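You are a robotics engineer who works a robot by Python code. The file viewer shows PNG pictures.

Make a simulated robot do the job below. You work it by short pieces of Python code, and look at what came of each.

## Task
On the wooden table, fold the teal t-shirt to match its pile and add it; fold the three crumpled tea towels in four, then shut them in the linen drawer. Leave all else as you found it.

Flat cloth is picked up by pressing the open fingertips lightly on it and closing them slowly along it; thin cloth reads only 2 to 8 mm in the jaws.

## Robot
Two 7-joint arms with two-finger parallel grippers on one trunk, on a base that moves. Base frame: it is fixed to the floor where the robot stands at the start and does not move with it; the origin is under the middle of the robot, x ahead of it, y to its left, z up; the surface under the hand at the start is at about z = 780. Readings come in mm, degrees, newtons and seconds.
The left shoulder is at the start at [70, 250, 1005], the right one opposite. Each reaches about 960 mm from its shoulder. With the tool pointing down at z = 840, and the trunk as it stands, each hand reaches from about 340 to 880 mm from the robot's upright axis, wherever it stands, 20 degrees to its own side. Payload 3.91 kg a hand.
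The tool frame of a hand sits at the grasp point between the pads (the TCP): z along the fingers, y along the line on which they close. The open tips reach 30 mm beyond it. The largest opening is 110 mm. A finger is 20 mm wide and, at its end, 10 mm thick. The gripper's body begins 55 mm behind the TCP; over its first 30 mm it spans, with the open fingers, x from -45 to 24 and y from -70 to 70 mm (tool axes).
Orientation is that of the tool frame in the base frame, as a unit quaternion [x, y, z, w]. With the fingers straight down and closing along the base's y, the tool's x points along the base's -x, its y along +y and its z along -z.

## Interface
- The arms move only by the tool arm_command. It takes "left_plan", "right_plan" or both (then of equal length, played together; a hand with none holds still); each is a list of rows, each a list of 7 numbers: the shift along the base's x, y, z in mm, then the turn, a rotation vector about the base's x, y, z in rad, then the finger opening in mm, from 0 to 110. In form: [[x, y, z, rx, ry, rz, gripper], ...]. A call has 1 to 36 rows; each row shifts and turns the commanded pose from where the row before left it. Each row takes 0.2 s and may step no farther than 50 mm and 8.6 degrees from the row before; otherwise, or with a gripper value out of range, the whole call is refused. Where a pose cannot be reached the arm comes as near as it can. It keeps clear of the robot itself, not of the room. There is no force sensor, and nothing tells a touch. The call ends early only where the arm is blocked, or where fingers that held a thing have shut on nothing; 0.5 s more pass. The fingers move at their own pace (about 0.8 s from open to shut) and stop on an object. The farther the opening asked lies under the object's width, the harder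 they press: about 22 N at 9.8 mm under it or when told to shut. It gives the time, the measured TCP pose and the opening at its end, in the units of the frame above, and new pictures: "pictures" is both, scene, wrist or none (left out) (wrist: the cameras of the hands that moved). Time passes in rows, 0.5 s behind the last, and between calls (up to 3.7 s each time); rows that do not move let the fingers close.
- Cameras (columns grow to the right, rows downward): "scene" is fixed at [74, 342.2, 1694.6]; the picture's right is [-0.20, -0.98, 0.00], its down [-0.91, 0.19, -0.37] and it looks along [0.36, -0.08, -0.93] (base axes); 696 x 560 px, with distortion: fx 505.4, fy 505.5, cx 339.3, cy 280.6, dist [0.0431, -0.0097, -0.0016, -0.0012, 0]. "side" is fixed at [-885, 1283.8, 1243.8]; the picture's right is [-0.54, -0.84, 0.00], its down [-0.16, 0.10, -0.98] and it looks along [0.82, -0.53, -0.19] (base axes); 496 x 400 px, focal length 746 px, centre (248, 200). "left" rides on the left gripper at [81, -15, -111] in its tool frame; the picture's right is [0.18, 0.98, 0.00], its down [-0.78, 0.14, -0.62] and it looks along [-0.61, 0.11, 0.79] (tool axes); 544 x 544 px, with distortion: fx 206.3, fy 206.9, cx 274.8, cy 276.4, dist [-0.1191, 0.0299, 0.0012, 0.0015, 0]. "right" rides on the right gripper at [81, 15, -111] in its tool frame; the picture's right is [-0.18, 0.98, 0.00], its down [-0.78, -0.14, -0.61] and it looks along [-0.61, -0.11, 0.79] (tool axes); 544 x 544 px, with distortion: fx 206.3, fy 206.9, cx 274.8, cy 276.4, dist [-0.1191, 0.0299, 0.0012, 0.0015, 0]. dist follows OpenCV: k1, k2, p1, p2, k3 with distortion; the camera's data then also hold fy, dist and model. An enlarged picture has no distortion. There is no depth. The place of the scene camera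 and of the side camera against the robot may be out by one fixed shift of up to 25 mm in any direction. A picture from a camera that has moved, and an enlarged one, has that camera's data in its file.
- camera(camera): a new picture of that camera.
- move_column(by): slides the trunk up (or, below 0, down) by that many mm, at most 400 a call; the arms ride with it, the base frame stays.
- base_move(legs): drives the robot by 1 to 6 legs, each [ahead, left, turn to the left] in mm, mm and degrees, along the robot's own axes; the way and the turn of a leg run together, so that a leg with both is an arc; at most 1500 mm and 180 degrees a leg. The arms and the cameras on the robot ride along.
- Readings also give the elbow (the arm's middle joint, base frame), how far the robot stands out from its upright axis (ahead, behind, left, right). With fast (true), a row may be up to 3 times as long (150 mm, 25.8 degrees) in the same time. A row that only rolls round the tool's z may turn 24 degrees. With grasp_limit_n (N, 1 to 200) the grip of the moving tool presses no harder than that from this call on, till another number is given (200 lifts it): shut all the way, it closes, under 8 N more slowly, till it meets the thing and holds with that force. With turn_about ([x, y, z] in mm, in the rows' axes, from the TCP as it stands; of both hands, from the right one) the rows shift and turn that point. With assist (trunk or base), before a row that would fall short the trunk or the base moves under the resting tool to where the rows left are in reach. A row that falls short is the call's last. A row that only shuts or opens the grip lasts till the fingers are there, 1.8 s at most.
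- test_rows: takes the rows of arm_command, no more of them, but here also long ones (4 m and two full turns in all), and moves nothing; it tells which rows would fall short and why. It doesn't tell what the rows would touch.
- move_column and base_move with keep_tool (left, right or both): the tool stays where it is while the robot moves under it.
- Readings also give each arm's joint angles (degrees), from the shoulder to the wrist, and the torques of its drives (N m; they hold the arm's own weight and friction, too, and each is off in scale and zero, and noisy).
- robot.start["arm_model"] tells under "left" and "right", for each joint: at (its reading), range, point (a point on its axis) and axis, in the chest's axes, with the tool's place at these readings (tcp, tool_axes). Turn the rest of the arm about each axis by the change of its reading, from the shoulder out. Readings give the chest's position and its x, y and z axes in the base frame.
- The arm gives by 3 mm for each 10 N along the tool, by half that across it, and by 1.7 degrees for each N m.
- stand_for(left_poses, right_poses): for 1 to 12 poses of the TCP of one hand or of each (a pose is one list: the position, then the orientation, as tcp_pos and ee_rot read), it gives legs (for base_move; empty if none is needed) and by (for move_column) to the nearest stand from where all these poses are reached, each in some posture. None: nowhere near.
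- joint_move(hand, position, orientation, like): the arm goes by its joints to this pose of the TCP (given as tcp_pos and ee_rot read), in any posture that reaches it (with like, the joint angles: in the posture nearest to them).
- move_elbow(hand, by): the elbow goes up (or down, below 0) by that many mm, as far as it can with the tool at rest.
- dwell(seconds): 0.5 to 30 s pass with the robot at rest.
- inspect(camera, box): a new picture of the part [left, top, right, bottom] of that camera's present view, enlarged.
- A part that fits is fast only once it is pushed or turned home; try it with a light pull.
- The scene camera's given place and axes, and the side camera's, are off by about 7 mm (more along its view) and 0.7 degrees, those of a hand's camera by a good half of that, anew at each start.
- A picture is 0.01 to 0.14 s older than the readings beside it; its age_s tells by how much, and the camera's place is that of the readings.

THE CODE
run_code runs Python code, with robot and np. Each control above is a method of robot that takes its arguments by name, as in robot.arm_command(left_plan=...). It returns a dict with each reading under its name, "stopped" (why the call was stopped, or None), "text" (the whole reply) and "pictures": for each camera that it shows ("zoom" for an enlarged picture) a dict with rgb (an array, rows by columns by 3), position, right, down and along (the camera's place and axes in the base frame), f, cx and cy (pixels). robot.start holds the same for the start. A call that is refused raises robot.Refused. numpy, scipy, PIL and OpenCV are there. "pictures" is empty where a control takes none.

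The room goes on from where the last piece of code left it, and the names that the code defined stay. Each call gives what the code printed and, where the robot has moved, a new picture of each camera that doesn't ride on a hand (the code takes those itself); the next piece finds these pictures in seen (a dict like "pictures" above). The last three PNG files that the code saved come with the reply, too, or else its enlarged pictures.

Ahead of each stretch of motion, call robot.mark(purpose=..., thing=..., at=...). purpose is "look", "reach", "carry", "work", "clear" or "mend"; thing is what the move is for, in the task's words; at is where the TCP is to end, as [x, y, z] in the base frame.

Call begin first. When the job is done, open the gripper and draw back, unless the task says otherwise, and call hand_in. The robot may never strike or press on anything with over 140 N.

Request:
begin()

```text
The code runs in /workdir/runs/start0.
clock: 0.0
left_tcp_pos: [418.7, 552.8, 934.5]
left_ee_rot: [-0.003, 1.0, 0.0, -0.002]
left_gripper_width: 109.9
left_joint angles: [-56.1, 88.5, 75.9, 110.2, 96.2, -108.9, 20.1]
left_joint torques: [10.08, 11.09, 10.77, -0.87, 0.02, -0.05, 0.0]
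left_elbow: [80.0, 650.1, 1005.0]
right_tcp_pos: [497.6, 58.6, 1024.0]
right_ee_rot: [0.001, 1.0, -0.001, 0.002]
right_gripper_width: 109.9
right_joint angles: [113.6, 10.8, -86.5, 92.1, -66.7, 96.7, -96.5]
right_joint torques: [22.36, 2.15, 9.56, -4.03, 0.01, 0.06, 0.07]
right_elbow: [432.9, -305.0, 1165.0]
trunk travel left (down, up): [-440.0, 500.0]
robot x, y, heading: [1.8, -0.4, 0.2]
stands out: [540.0, 290.0, 720.0, 360.0]
chest position: [3.0, 2.0, 1004.2]
chest axes: [[1.0, -0.0001, -0.0031], [0.0001, 1.0, -0.002], [0.0031, 0.002, 1.0]]
at 0 s; pictures: scene, side
```

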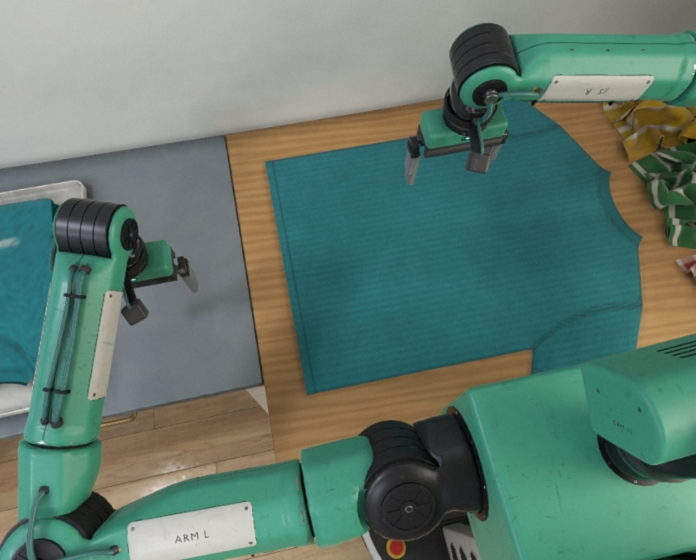

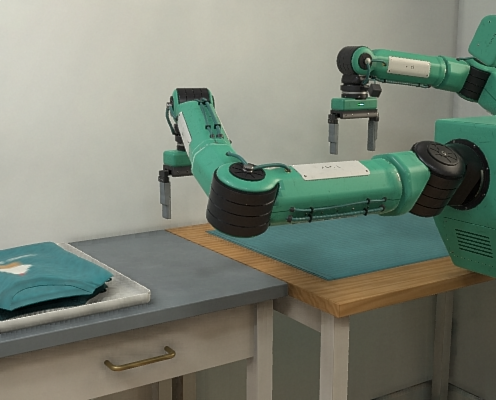

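```python
from PIL import Image
import cv2, json
print(robot.start.keys())
print(robot.start['text'] if 'text' in robot.start else '')
print(json.dumps(robot.start['arm_model'],default=lambda o:o.tolist())[:4000])
def save(p,name,scale=1):
    im=Image.fromarray(p['rgb'])
    if scale!=1: im=im.resize((int(im.width*scale),int(im.height*scale)),Image.LANCZOS)
    im.save(name)
L=robot.camera(camera='left'); R=robot.camera(camera='right')
print(L.keys(), L['pictures'].keys(), {k:v for k,v in L['pictures']['left'].items() if k!='rgb'})
save(L['pictures']['left'],'l.png',2); save(R['pictures']['right'],'r.png',2)
S=robot.camera(camera='scene'); save(S['pictures']['scene'],'s.png',2)
print({k:v for k,v in S['pictures']['scene'].items() if k!='rgb'})
```

```text
dict_keys(['stopped', 'text', 'clock', 'left_tcp_pos', 'left_ee_rot', 'left_gripper_width', 'left_joint angles', 'left_joint torques', 'left_elbow', 'right_tcp_pos', 'right_ee_rot', 'right_gripper_width', 'right_joint angles', 'right_joint torques', 'right_elbow', 'trunk travel left (down, up)', 'robot x, y, heading', 'stands out', 'chest position', 'chest axes', 'pictures', 'arm_model'])
clock: 0.0
left_tcp_pos: [418.7, 552.8, 934.5]
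left_ee_rot: [-0.003, 1.0, 0.0, -0.002]
left_gripper_width: 109.9
left_joint angles: [-56.1, 88.5, 75.9, 110.2, 96.2, -108.9, 20.1]
left_joint torques: [10.08, 11.09, 10.77, -0.87, 0.02, -0.05, 0.0]
left_elbow: [80.0, 650.1, 1005.0]
right_tcp_pos: [497.6, 58.6, 1024.0]
right_ee_rot: [0.001, 1.0, -0.001, 0.002]
right_gripper_width: 109.9
right_joint angles: [113.6, 10.8, -86.5, 92.1, -66.7, 96.7, -96.5]
right_joint torques: [22.36, 2.15, 9.56, -4.03, 0.01, 0.06, 0.07]
right_elbow: [432.9, -305.0, 1165.0]
trunk travel left (down, up): [-440.0, 500.0]
robot x, y, heading: [1.8, -0.4, 0.2]
stands out: [540.0, 290.0, 720.0, 360.0]
chest position: [3.0, 2.0, 1004.2]
chest axes: [[1.0, -0.0001, -0.0031], [0.0001, 1.0, -0.002], [0.0031, 0.002, 1.0]]
{"left": {"at": [-56.07, 88.47, 75.91, 110.17, 96.16, -108.89, 20.06], "range": [[-66.0, 170.0], [-23.0, 147.0], [-147.0, 147.0], [2.0, 144.0], [-164.0, 164.0], [-115.0, 115.0], [-172.0, 172.0]], "point": [[66.9, 172.4, 0.9], [66.9, 248.0, 1.0], [64.2, 367.9, -0.5], [76.8, 648.3, 2.7], [188.2, 629.3, 43.4], [411.9, 548.5, 125.4], [412.1, 548.7, 70.4]], "axis": [[0.0, -1.0, -0.002], [0.5608, 0.0017, -0.828], [0.0221, -0.9997, 0.0129], [0.3425, -0.0046, -0.9395], [-0.8893, 0.321, -0.3257], [-0.3381, -0.9411, -0.0044], [-0.0035, -0.0034, 1.0]], "slides": [false, false, false, false, false, false, false], "tcp": [412.6, 549.2, -64.6], "tool_axes": [[-1.0, -0.0052, -0.0035], [-0.0052, 1.0, 0.0034], [0.0035, 0.0034, -1.0]]}, "right": {"at": [113.64, 10.8, -86.46, 92.06, -66.7, 96.65, -96.51], "range": [[-66.0, 170.0], [-23.0, 147.0], [-147.0, 147.0], [2.0, 144.0], [-164.0, 164.0], [-115.0, 115.0], [-172.0, 172.0]], "point": [[66.9, -176.4, 0.2], [66.9, -252.0, 0.0], [174.7, -274.6, 47.6], [429.3, -307.7, 161.2], [460.8, -194.0, 183.4], [489.4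, 54.1, 213.5], [489.9, 54.3, 158.5]], "axis": [[0.0, -1.0, -0.002], [0.4038, 0.0019, -0.9149], [0.8987, -0.1882, 0.3962], [-0.4136, -0.0625, 0.9083], [0.1138, 0.9863, 0.1197], [-0.9932, 0.1157, -0.0088], [0.0091, 0.0028, -1.0]], "slides": [false, false, false, false, false, false, false], "tcp": [491.2, 54.7, 23.5], "tool_axes": [[-1.0, 0.0023, -0.0091], [0.0023, 1.0, 0.0029], [0.0091, 0.0028, -1.0]]}}
dict_keys(['stopped', 'text', 'taken', 'pictures']) dict_keys(['left']) {'position': array([ 338.3,  538.1, 1045.2]), 'right': array([-1.833e-01,  9.831e-01,  1.000e-04]), 'down': array([0.7776, 0.1449, 0.6118]), 'along': array([ 0.6014,  0.1122, -0.791 ]), 'f': 206.3, 'cx': 274.8, 'cy': 276.4, 'fy': 206.9, 'dist': array([-0.1191,  0.0299,  0.0012,  0.0015,  0.    ]), 'model': 'radial', 'age_s': 0.047}
{'position': array([  74. ,  342.2, 1694.6]), 'right': array([-0.2021, -0.9794,  0.    ]), 'down': array([-0.9092,  0.1876, -0.3716]), 'along': array([ 0.3639, -0.0751, -0.9284]), 'f': 505.4, 'cx': 339.3, 'cy': 280.6, 'fy': 505.5, 'dist': array([ 0.0431, -0.0097, -0.0016, -0.0012,  0.    ]), 'model': 'radial', 'age_s': 0.044}
at 0 s; pictures: l.png, r.png, s.png
```

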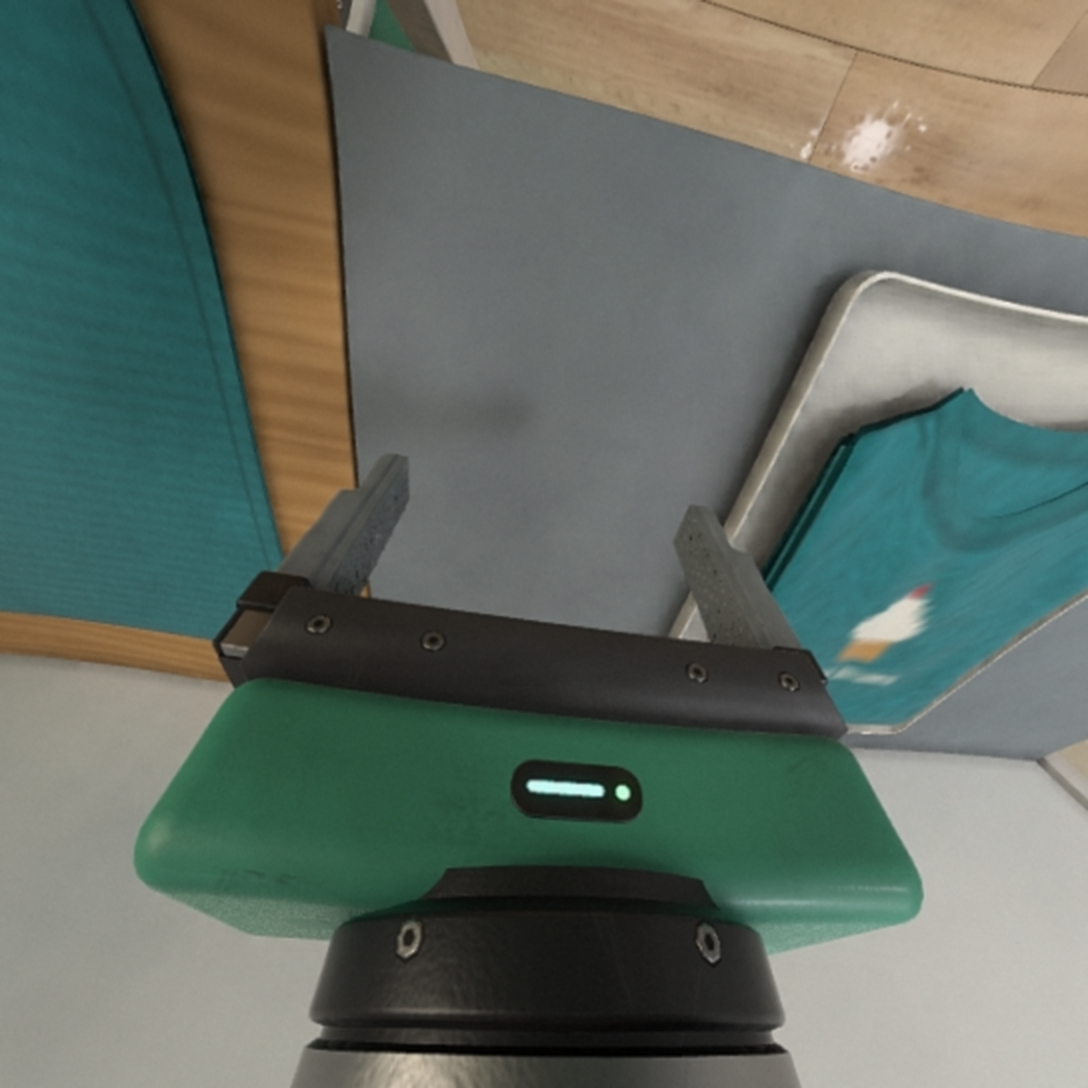

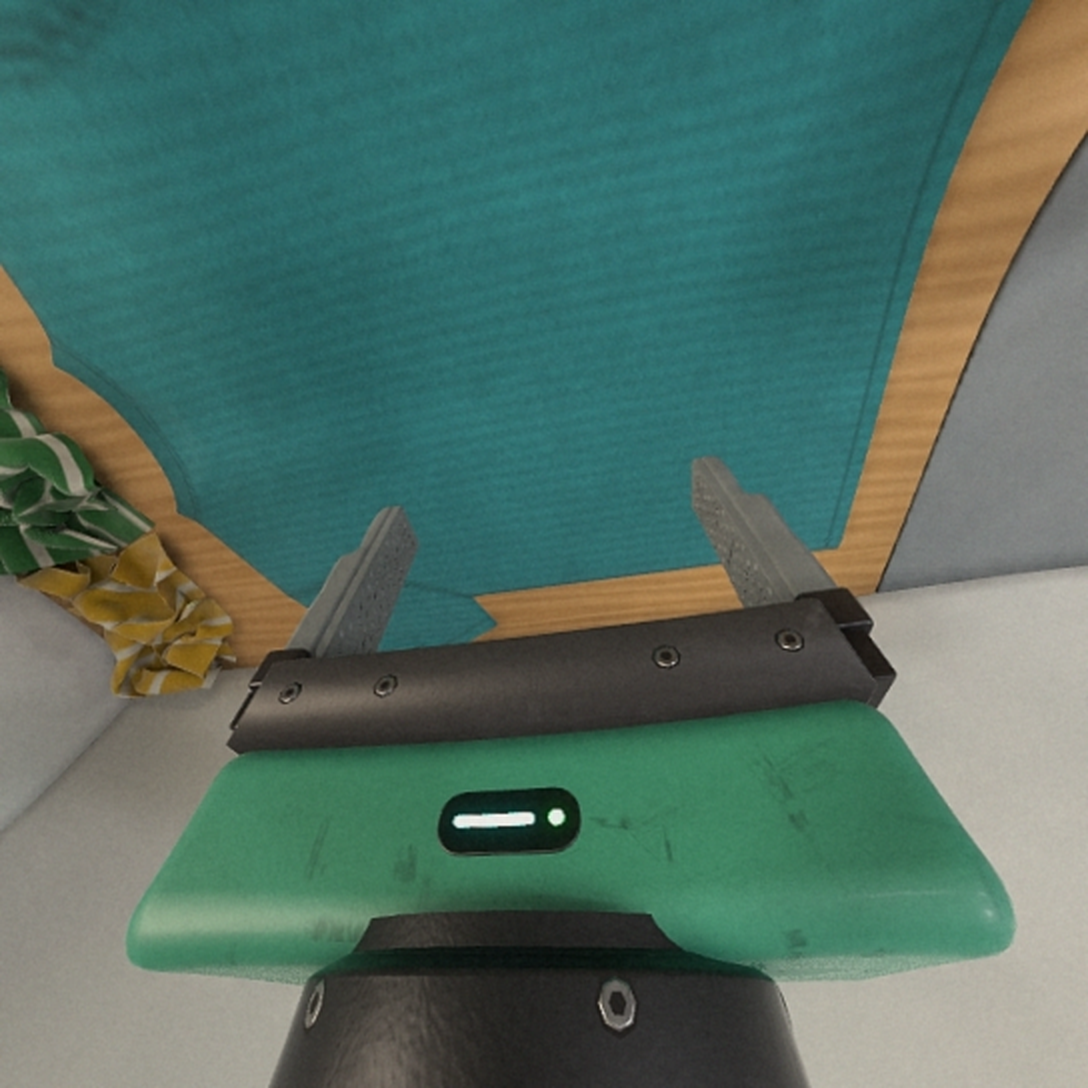

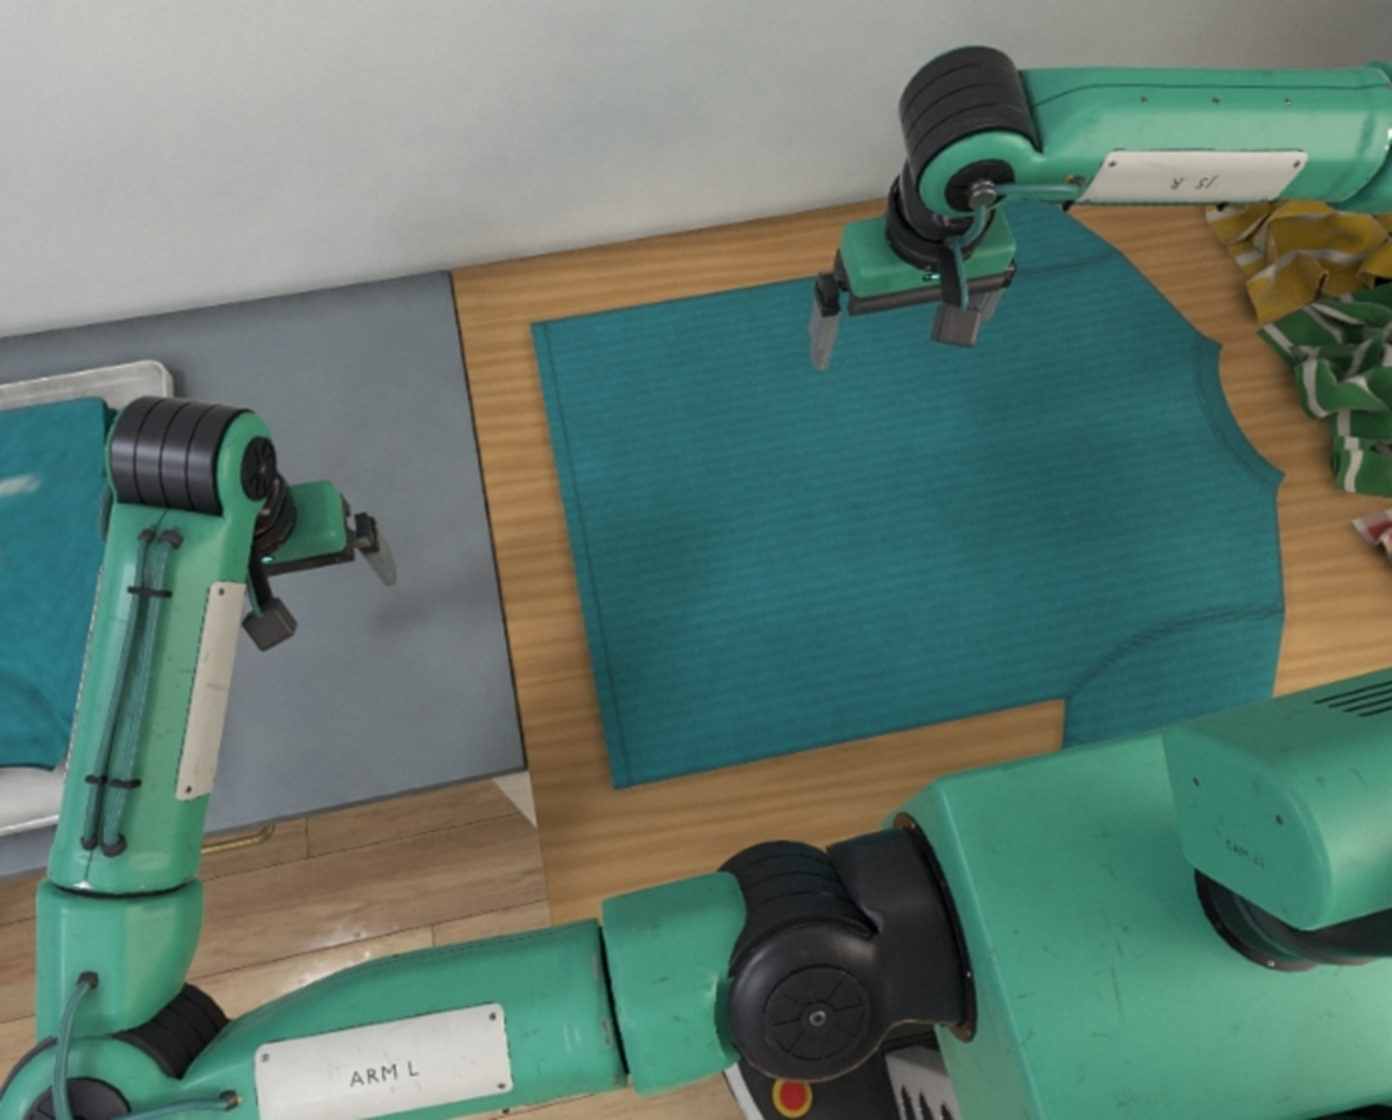

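```python
from PIL import ImageDraw
from scipy.spatial.transform import Rotation as Rot
def proj(p,P):
    P=np.asarray(P,float); d=P-p['position']
    x=d@p['right']; y=d@p['down']; z=d@p['along']
    z=np.where(z<1,np.nan,z)
    x=x/z; y=y/z
    if p.get('dist') is not None:
        k1,k2,p1,p2,k3=p['dist']; r2=x*x+y*y
        rad=1+k1*r2+k2*r2**2+k3*r2**3
        bad=r2>6
        x,y=x*rad+2*p1*x*y+p2*(r2+2*x*x), y*rad+p1*(r2+2*y*y)+2*p2*x*y
        x=np.where(bad,np.nan,x)
    return np.stack([p['f']*x+p['cx'],p.get('fy',p['f'])*y+p['cy']],-1)
def ray(p,u,v):
    xd=(u-p['cx'])/p['f']; yd=(v-p['cy'])/p.get('fy',p['f'])
    x,y=xd,yd
    if p.get('dist') is not None:
        k1,k2,p1,p2,k3=p['dist']
        for i in range(200):
            r2=x*x+y*y; rad=1+k1*r2+k2*r2**2+k3*r2**3
            xn=(xd-(2*p1*x*y+p2*(r2+2*x*x)))/rad; yn=(yd-(p1*(r2+2*y*y)+2*p2*x*y))/rad
            x=0.5*(x+xn);y=0.5*(y+yn)
    d=x*p['right']+y*p['down']+p['along']
    return d/np.linalg.norm(d)
def bp(p,u,v,z=780):
    d=ray(p,u,v); t=(z-p['position'][2])/d[2]
    return p['position']+t*d
def tri(*obs):
    A=np.zeros((3,3));b=np.zeros(3)
    for p,u,v in obs:
        d=ray(p,u,v); M=np.eye(3)-np.outer(d,d); A+=M;b+=M@p['position']
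    X=np.linalg.solve(A,b)
    return X,[round(float(np.linalg.norm(np.cross(X-p['position'],ray(p,u,v)))),1) for p,u,v in obs]
def ortho(p,xr,yr,z=780,s=1.0,name=None,grid=100,pts=None):
    # up = +x, left=+y
    xs=np.arange(xr[1],xr[0],-1/s); ys=np.arange(yr[1],yr[0],-1/s)
    X,Y=np.meshgrid(xs,ys,indexing='ij')
    uv=proj(p,np.stack([X,Y,np.full_like(X,z)],-1)); uv=np.nan_to_num(uv,nan=-10).astype(np.float32)
    im=cv2.remap(p['rgb'],uv[...,0],uv[...,1],cv2.INTER_CUBIC)
    if name:
        I=Image.fromarray(im); D=ImageDraw.Draw(I,'RGBA')
        if grid:
            for x in range(int(np.ceil(xr[0]/grid)*grid),int(xr[1])+1,grid):
                r=(xr[1]-x)*s; D.line([(0,r),(I.width,r)],fill=(255,255,255,70)); D.text((2,r),str(x),fill=(255,255,0))
            for y in range(int(np.ceil(yr[0]/grid)*grid),int(yr[1])+1,grid):
                c=(yr[1]-y)*s; D.line([(c,0),(c,I.height)],fill=(255,255,255,70)); D.text((c+2,2),str(y),fill=(255,255,0))
        if pts is not None:
            for q in pts:
                c=(yr[1]-q[1])*s; r=(xr[1]-q[0])*s; D.ellipse([c-3,r-3,c+3,r+3],outline=(255,0,0))
        I.save(name)
    return im
s0=S['pictures']['scene']; l0=L['pictures']['left']; r0=R['pictures']['right']
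sd0=robot.camera(camera='side')['pictures']['side']
ortho(s0,(0,1000),(-800,1200),name='o1.png',s=0.8)
ortho(l0,(0,1000),(0,1500),name='o2.png')
ortho(r0,(0,1000),(-1000,600),name='o3.png')
```

```text
at 0 s; pictures: o1.png, o2.png, o3.png
```

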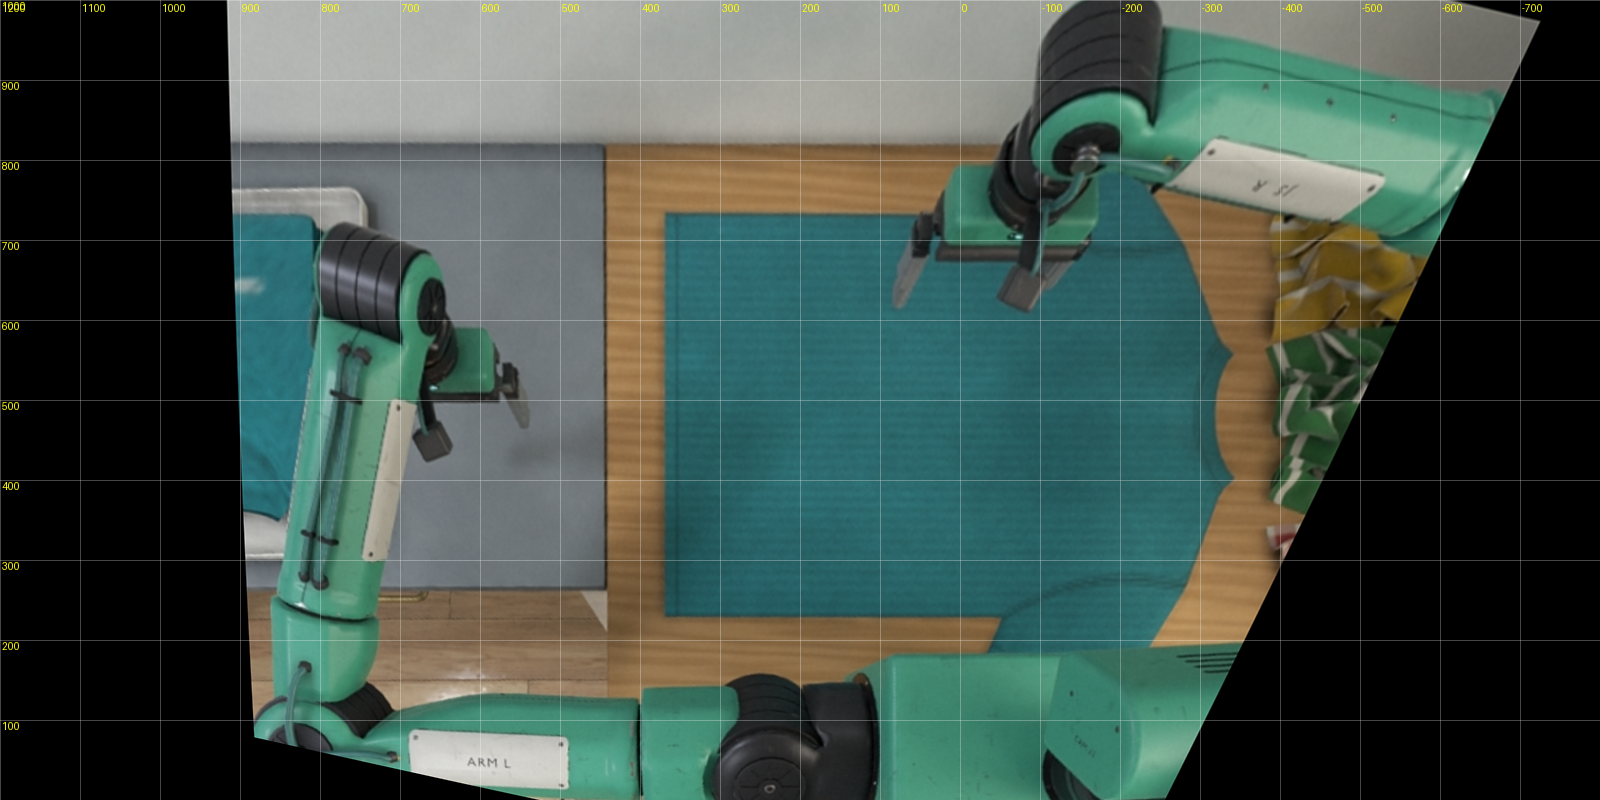

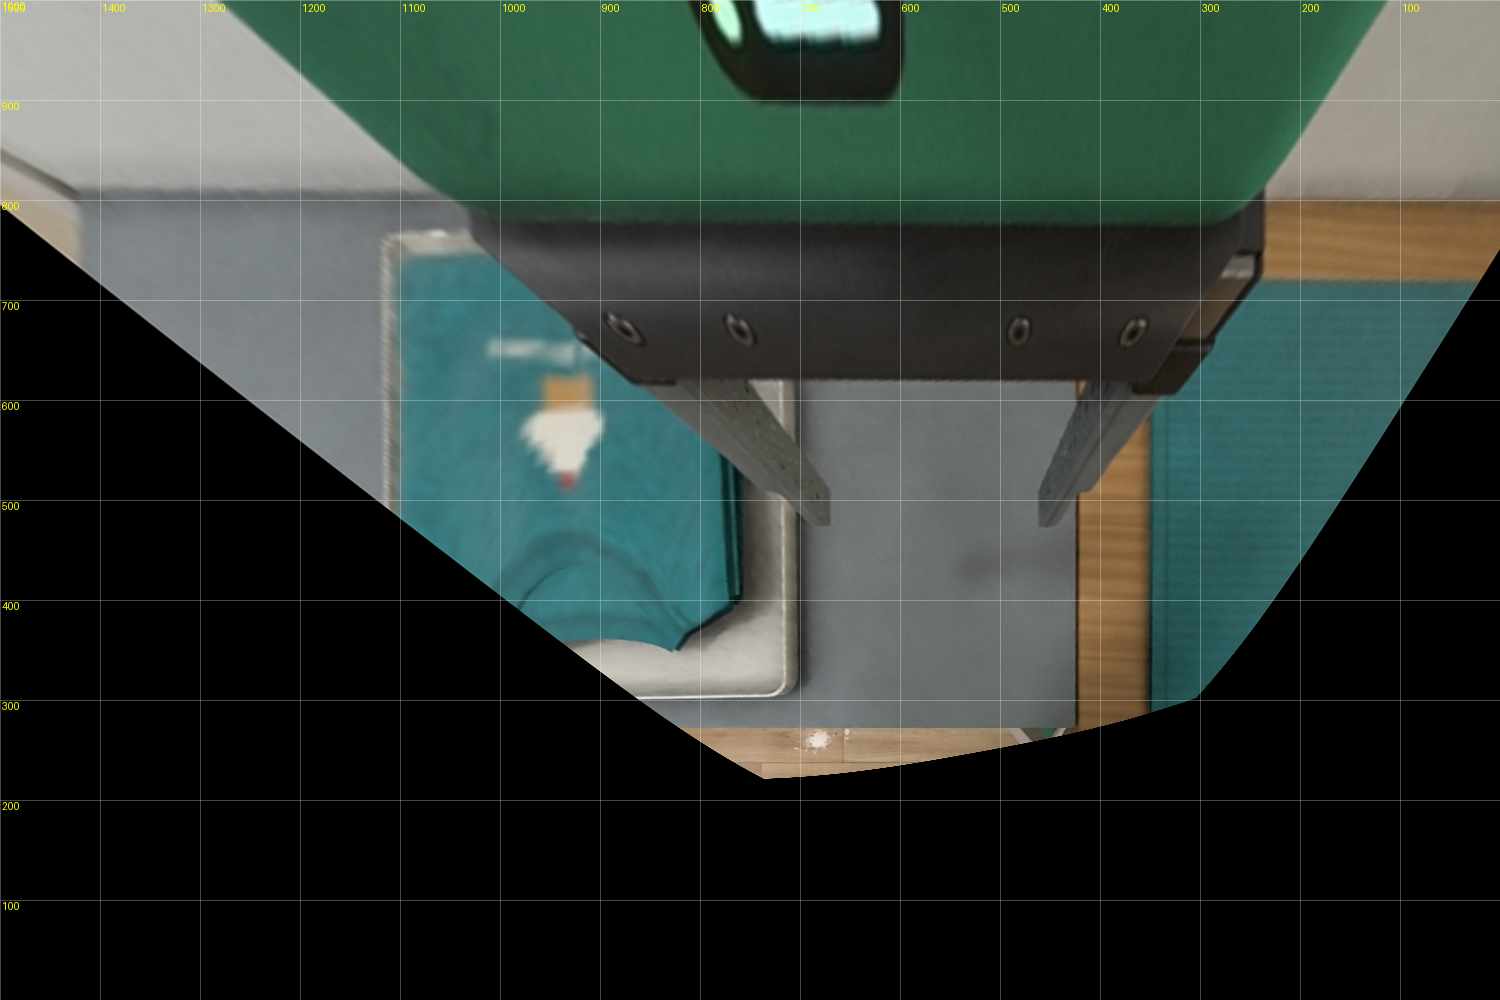

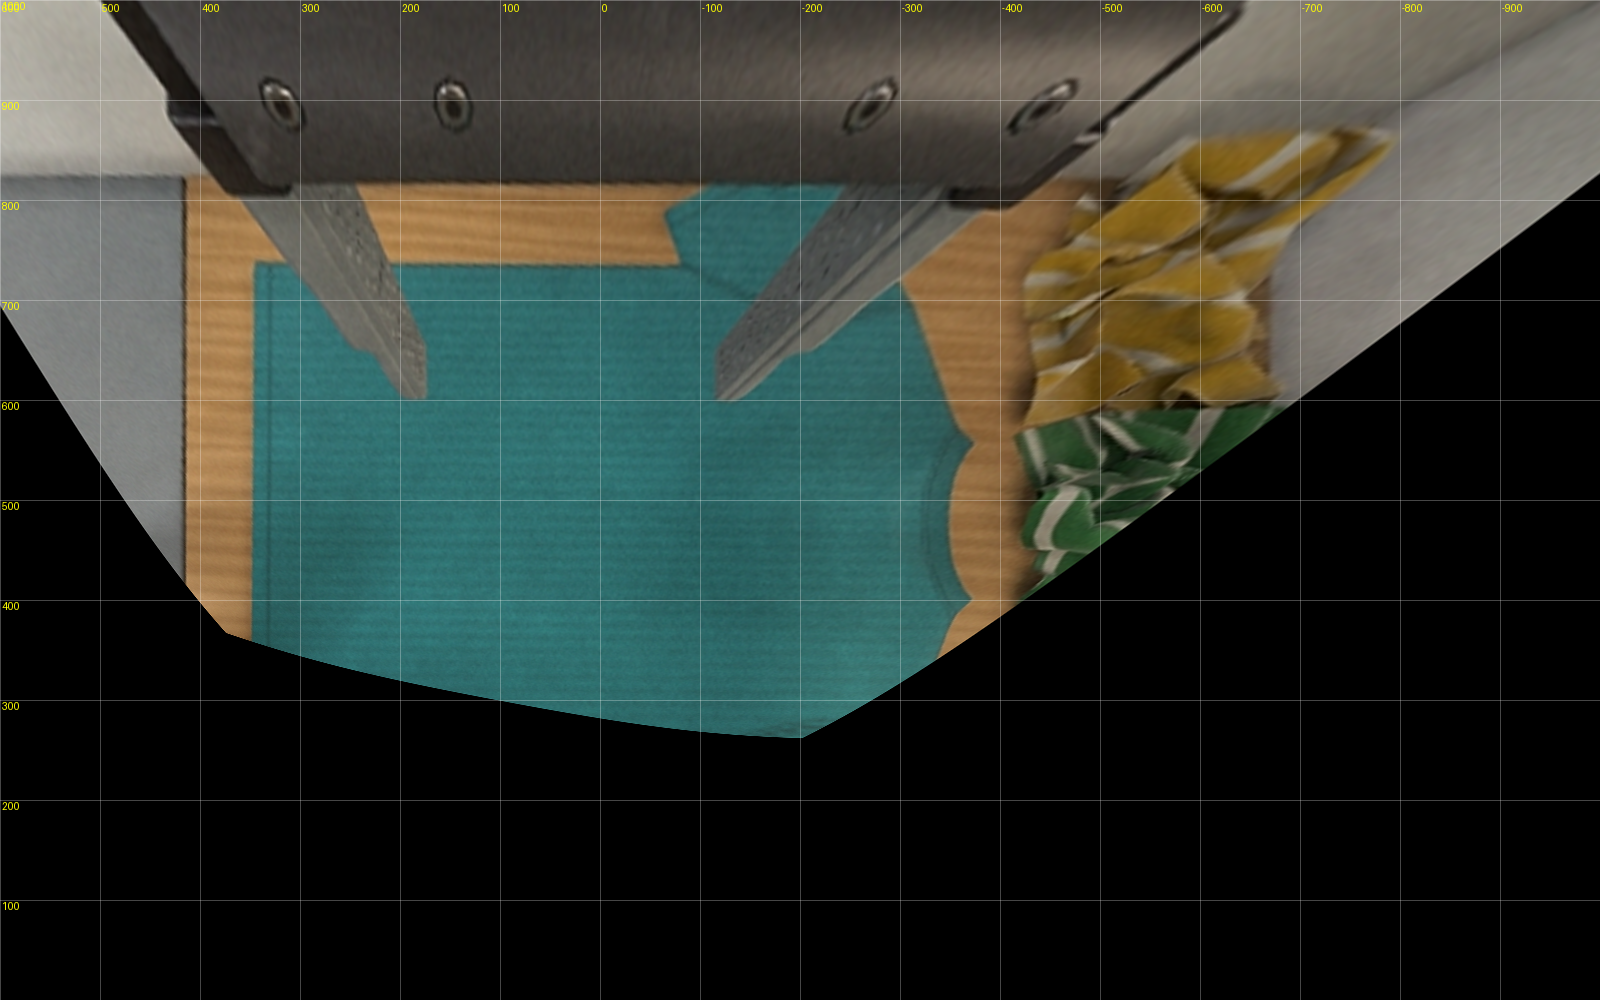

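```python
z1=robot.inspect(camera='side',box=[0,220,180,340])['pictures']['zoom']; save(z1,'z1.png')
z2=robot.inspect(camera='side',box=[0,200,496,400])['pictures']['zoom']; save(z2,'z2.png')
z3=robot.inspect(camera='left',box=[340,110,544,400])['pictures']['zoom']; save(z3,'z3.png')
print(z1['rgb'].shape,{k:v for k,v in z1.items() if k!='rgb'})
```

```text
(400, 496, 3) {'position': array([-885. , 1283.8, 1243.8]), 'right': array([-0.5428, -0.8398,  0.    ]), 'down': array([-0.1618,  0.1046, -0.9813]), 'along': array([ 0.8241, -0.5327, -0.1926]), 'f': 2056.8, 'cx': 683.4, 'cy': -20.4, 'age_s': 0.049}
at 0 s; pictures: z1.png, z2.png, z3.png
```

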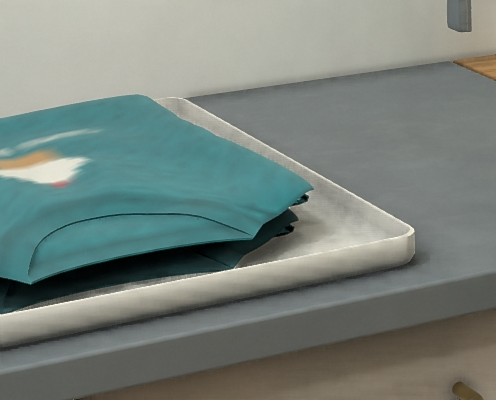

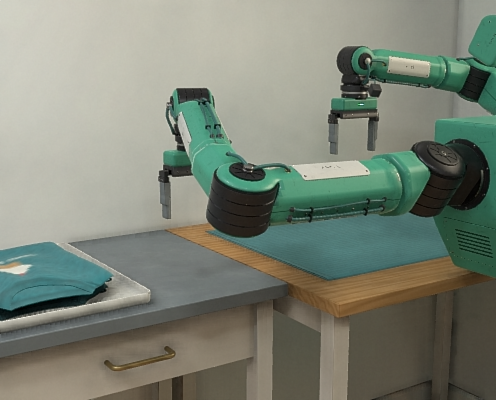

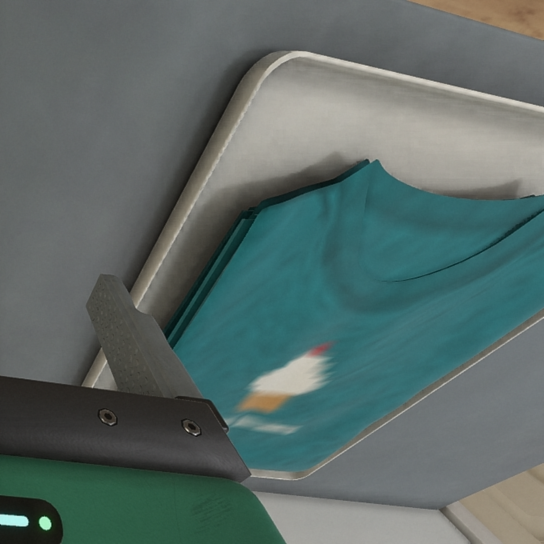

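```python
def crop(p,box,name,scale=4,grid=10):
    l,t,r,b=box
    I=Image.fromarray(p['rgb'][t:b,l:r]).resize(((r-l)*scale,(b-t)*scale),Image.BICUBIC)
    D=ImageDraw.Draw(I,'RGBA')
    if grid:
        for u in range(int(np.ceil(l/grid)*grid),r,grid):
            c=(u-l+0.5)*scale; D.line([(c,0),(c,6)],fill=(255,255,0,255)); 
            if u%(grid*2)==0: D.text((c+2,6),str(u),fill=(255,255,0))
        for v in range(int(np.ceil(t/grid)*grid),b,grid):
            c=(v-t+0.5)*scale; D.line([(0,c),(6,c)],fill=(255,255,0,255)); 
            if v%(grid*2)==0: D.text((8,c-4),str(v),fill=(255,255,0))
    I.save(name)
za=robot.inspect(camera='scene',box=[560,60,696,300])['pictures']['zoom']; save(za,'z1.png',2)
zb=robot.inspect(camera='right',box=[0,160,200,360])['pictures']['zoom']; save(zb,'z2.png',2)
zc=robot.inspect(camera='side',box=[60,260,360,400])['pictures']['zoom']; save(zc,'z3.png',2)
```

```text
at 0 s; pictures: z1.png, z2.png, z3.png
```

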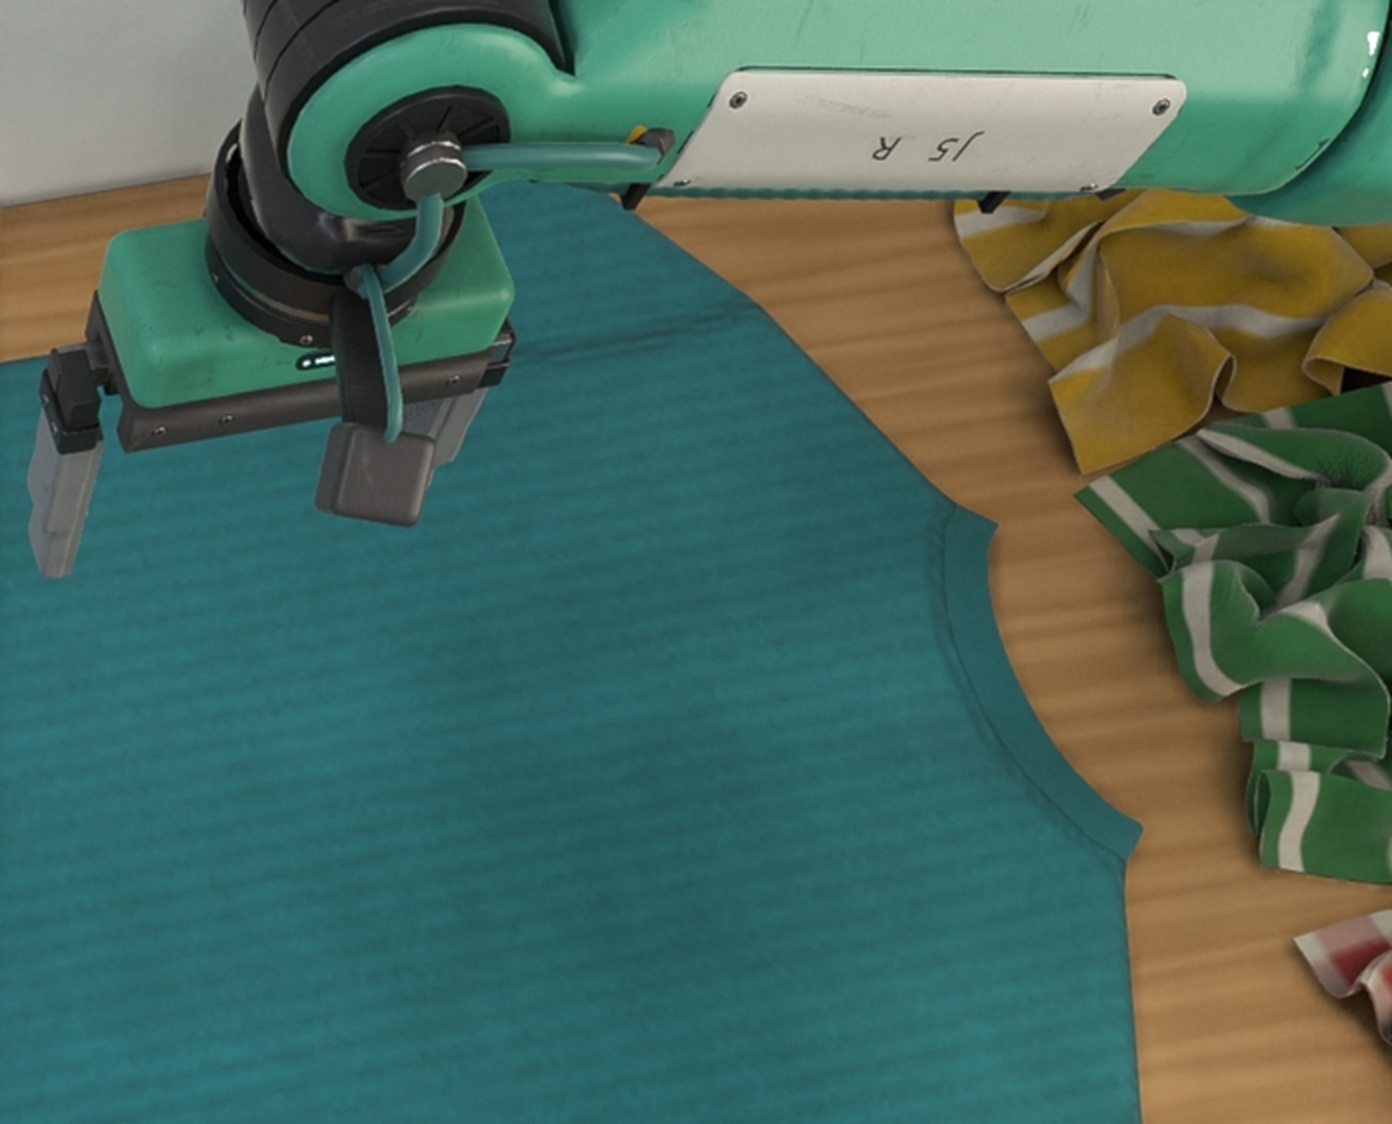

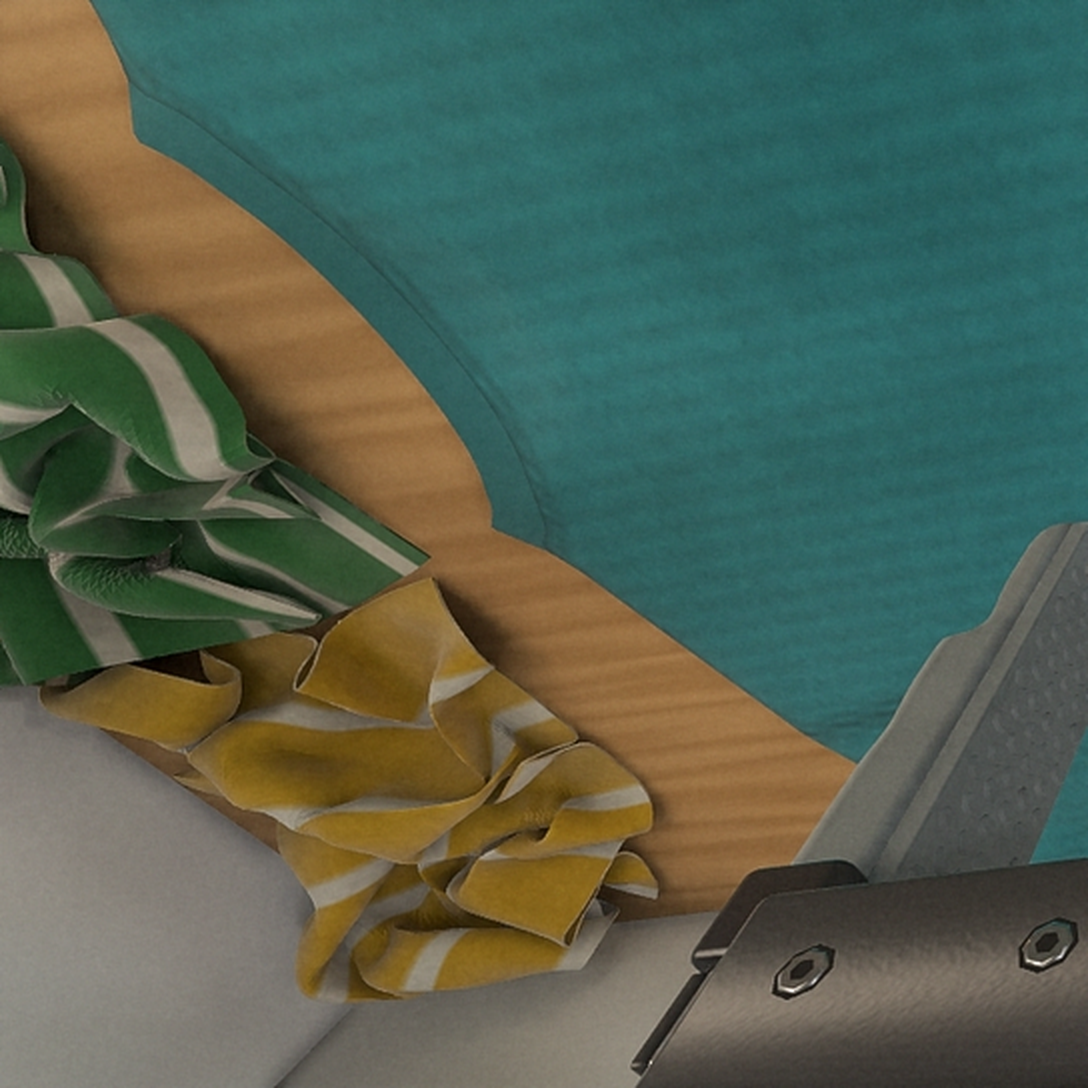

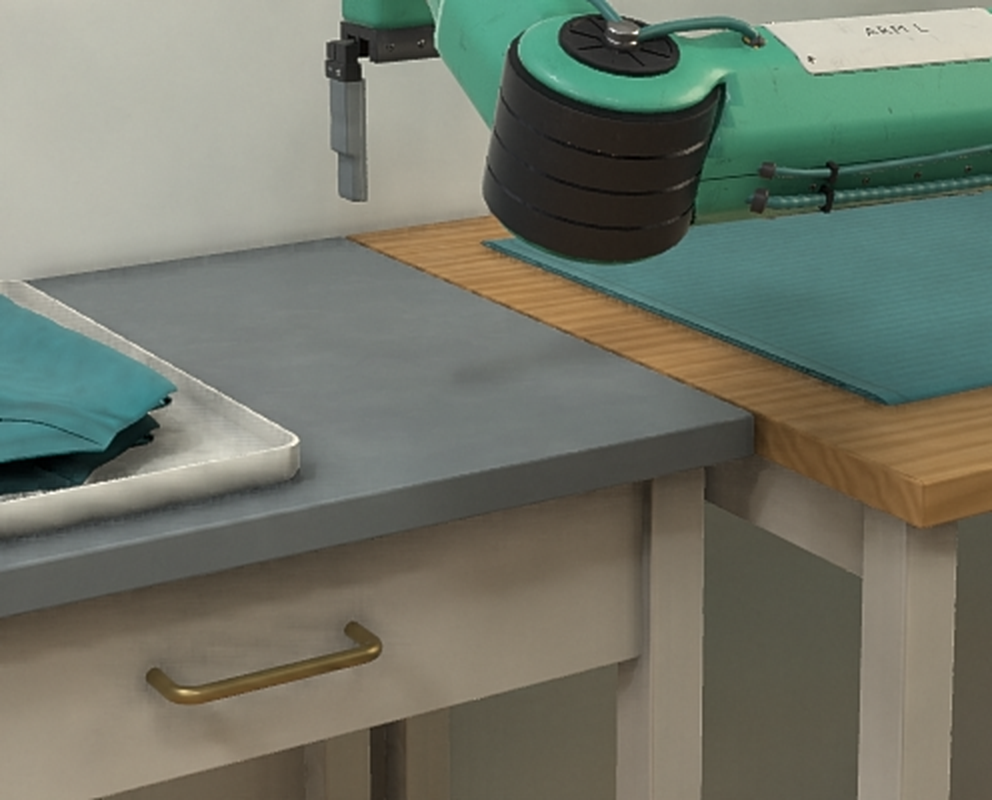

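```python
def zoom(cam,u,v,w=40):
    return robot.inspect(camera=cam,box=[int(u-w),int(v-w),int(u+w),int(v+w)])['pictures']['zoom']
def montage(items,name,size=400,cols=4):
    # items: (pic,u,v,half)
    n=len(items); rows=(n+cols-1)//cols
    M=Image.new('RGB',(cols*size,rows*size))
    for i,(p,u,v,h) in enumerate(items):
        sc=size/(2*h)
        A=np.array([[1/sc,0,u-h+0.5/sc],[0,1/sc,v-h+0.5/sc]])
        im=cv2.warpAffine(p['rgb'],A,(size,size),flags=cv2.INTER_CUBIC|cv2.WARP_INVERSE_MAP)
        I=Image.fromarray(im);D=ImageDraw.Draw(I,'RGBA'); c=size/2
        D.line([(c-30,c),(c-8,c)],fill=(255,0,0));D.line([(c+8,c),(c+30,c)],fill=(255,0,0));D.line([(c,c-30),(c,c-8)],fill=(255,0,0));D.line([(c,c+8),(c,c+30)],fill=(255,0,0))
        D.text((3,3),f'{i}: {u:.1f},{v:.1f} sc{sc:.1f}',fill=(255,255,0))
        M.paste(I,((i%cols)*size,(i//cols)*size))
    M.save(name)
it=[(s0,265.5,161.5,20),(r0,418,274,20),(s0,610,172,20),(r0,89,256,20),(s0,642,237,20),(r0,26,181,20),
    (s0,262,384.5,20),(l0,163,13,20),(sd0,288,284,20),(s0,307,393.5,20),(sd0,329,280,20),(sd0,206,231,20),
    (s0,410.5,184,20),(s0,195,292,20),(sd0,333.5,154,20),(sd0,166.5,218,20)]
montage(it,'m.png')
```

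```text
at 0 s; pictures: m.png
```

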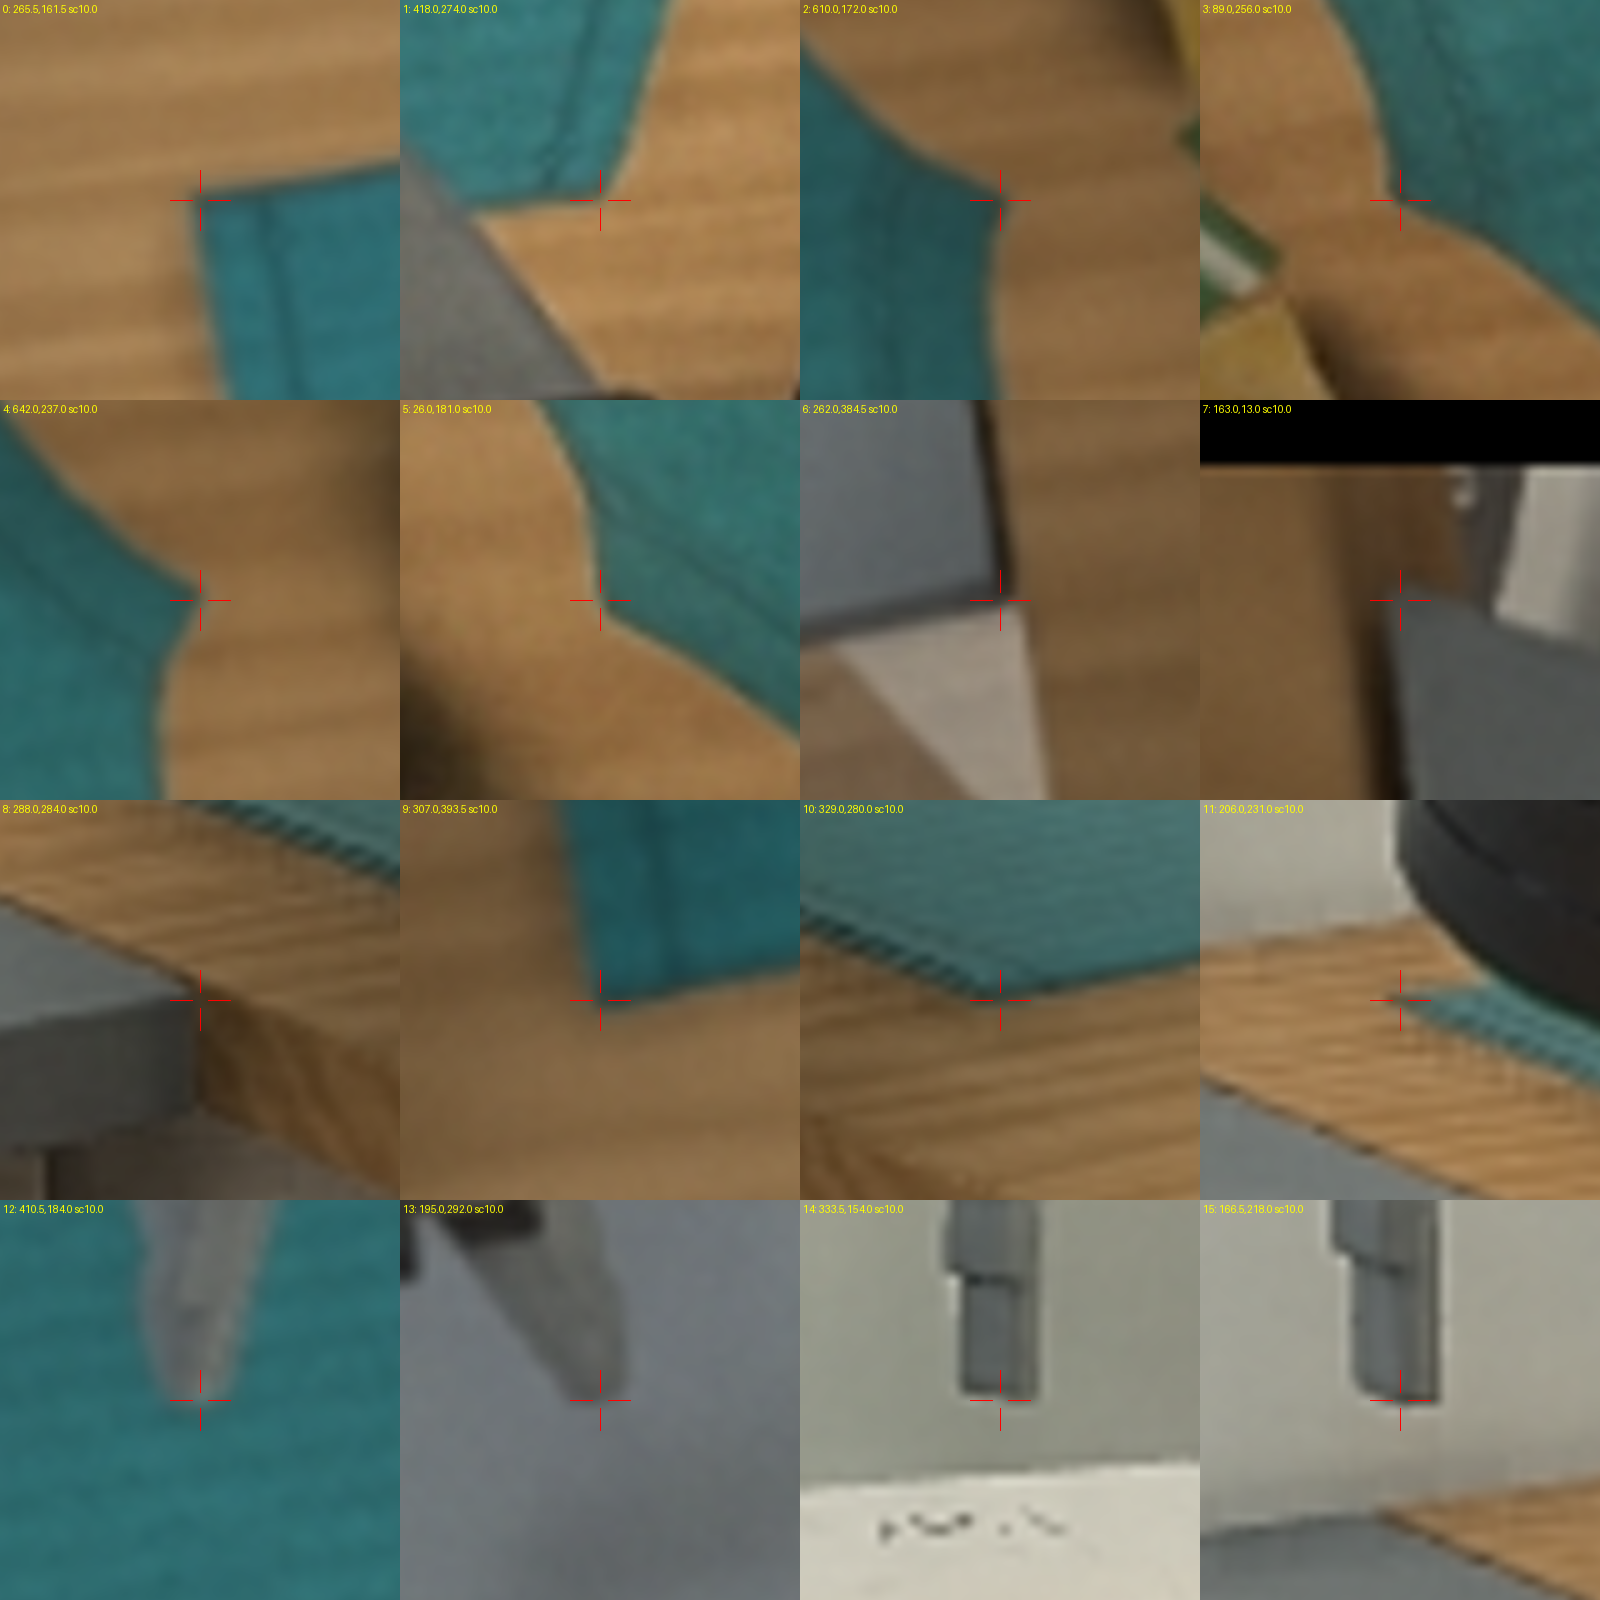

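```python
from scipy.optimize import least_squares
st=robot.start
def toolpt(st,h,q): return np.array(st[h+'_tcp_pos'])+Rot.from_quat(st[h+'_ee_rot']).apply(q)
for h,p in (('left',l0),('right',r0)):
    print(h,[proj(p,toolpt(st,h,[10,y,30])).round(1) for y in(-65,-55,55,65)])
it=[]
for h,p in (('left',l0),('right',r0)):
    for y in (-60,60):
        u,v=proj(p,toolpt(st,h,[10,y,30])); it.append((p,u,v,20))
for h,p,y,x in (('right',s0,60,10),('left',s0,-60,10),('right',sd0,60,0),('right',sd0,-60,0),('left',sd0,60,0)):
    u,v=proj(p,toolpt(st,h,[x,y,30])); it.append((p,u,v,20)); print(h,y,u,v)
montage(it,'m.png')
```

```text
left [array([190.4, 224.4]), array([203.7, 226.3]), array([345. , 249.2]), array([356.5, 251.2])]
right [array([193.5, 252.3]), array([205. , 250.2]), array([346.3, 227.1]), array([359.7, 225.2])]
right 60 423.165574004048 182.72998736584748
left -60 210.01953472590932 290.9423604998735
right 60 342.0930894365188 158.56907323751716
right -60 379.1225270459098 154.8958200474797
left 60 176.25065111483968 225.8842747999995
at 0 s; pictures: m.png
```

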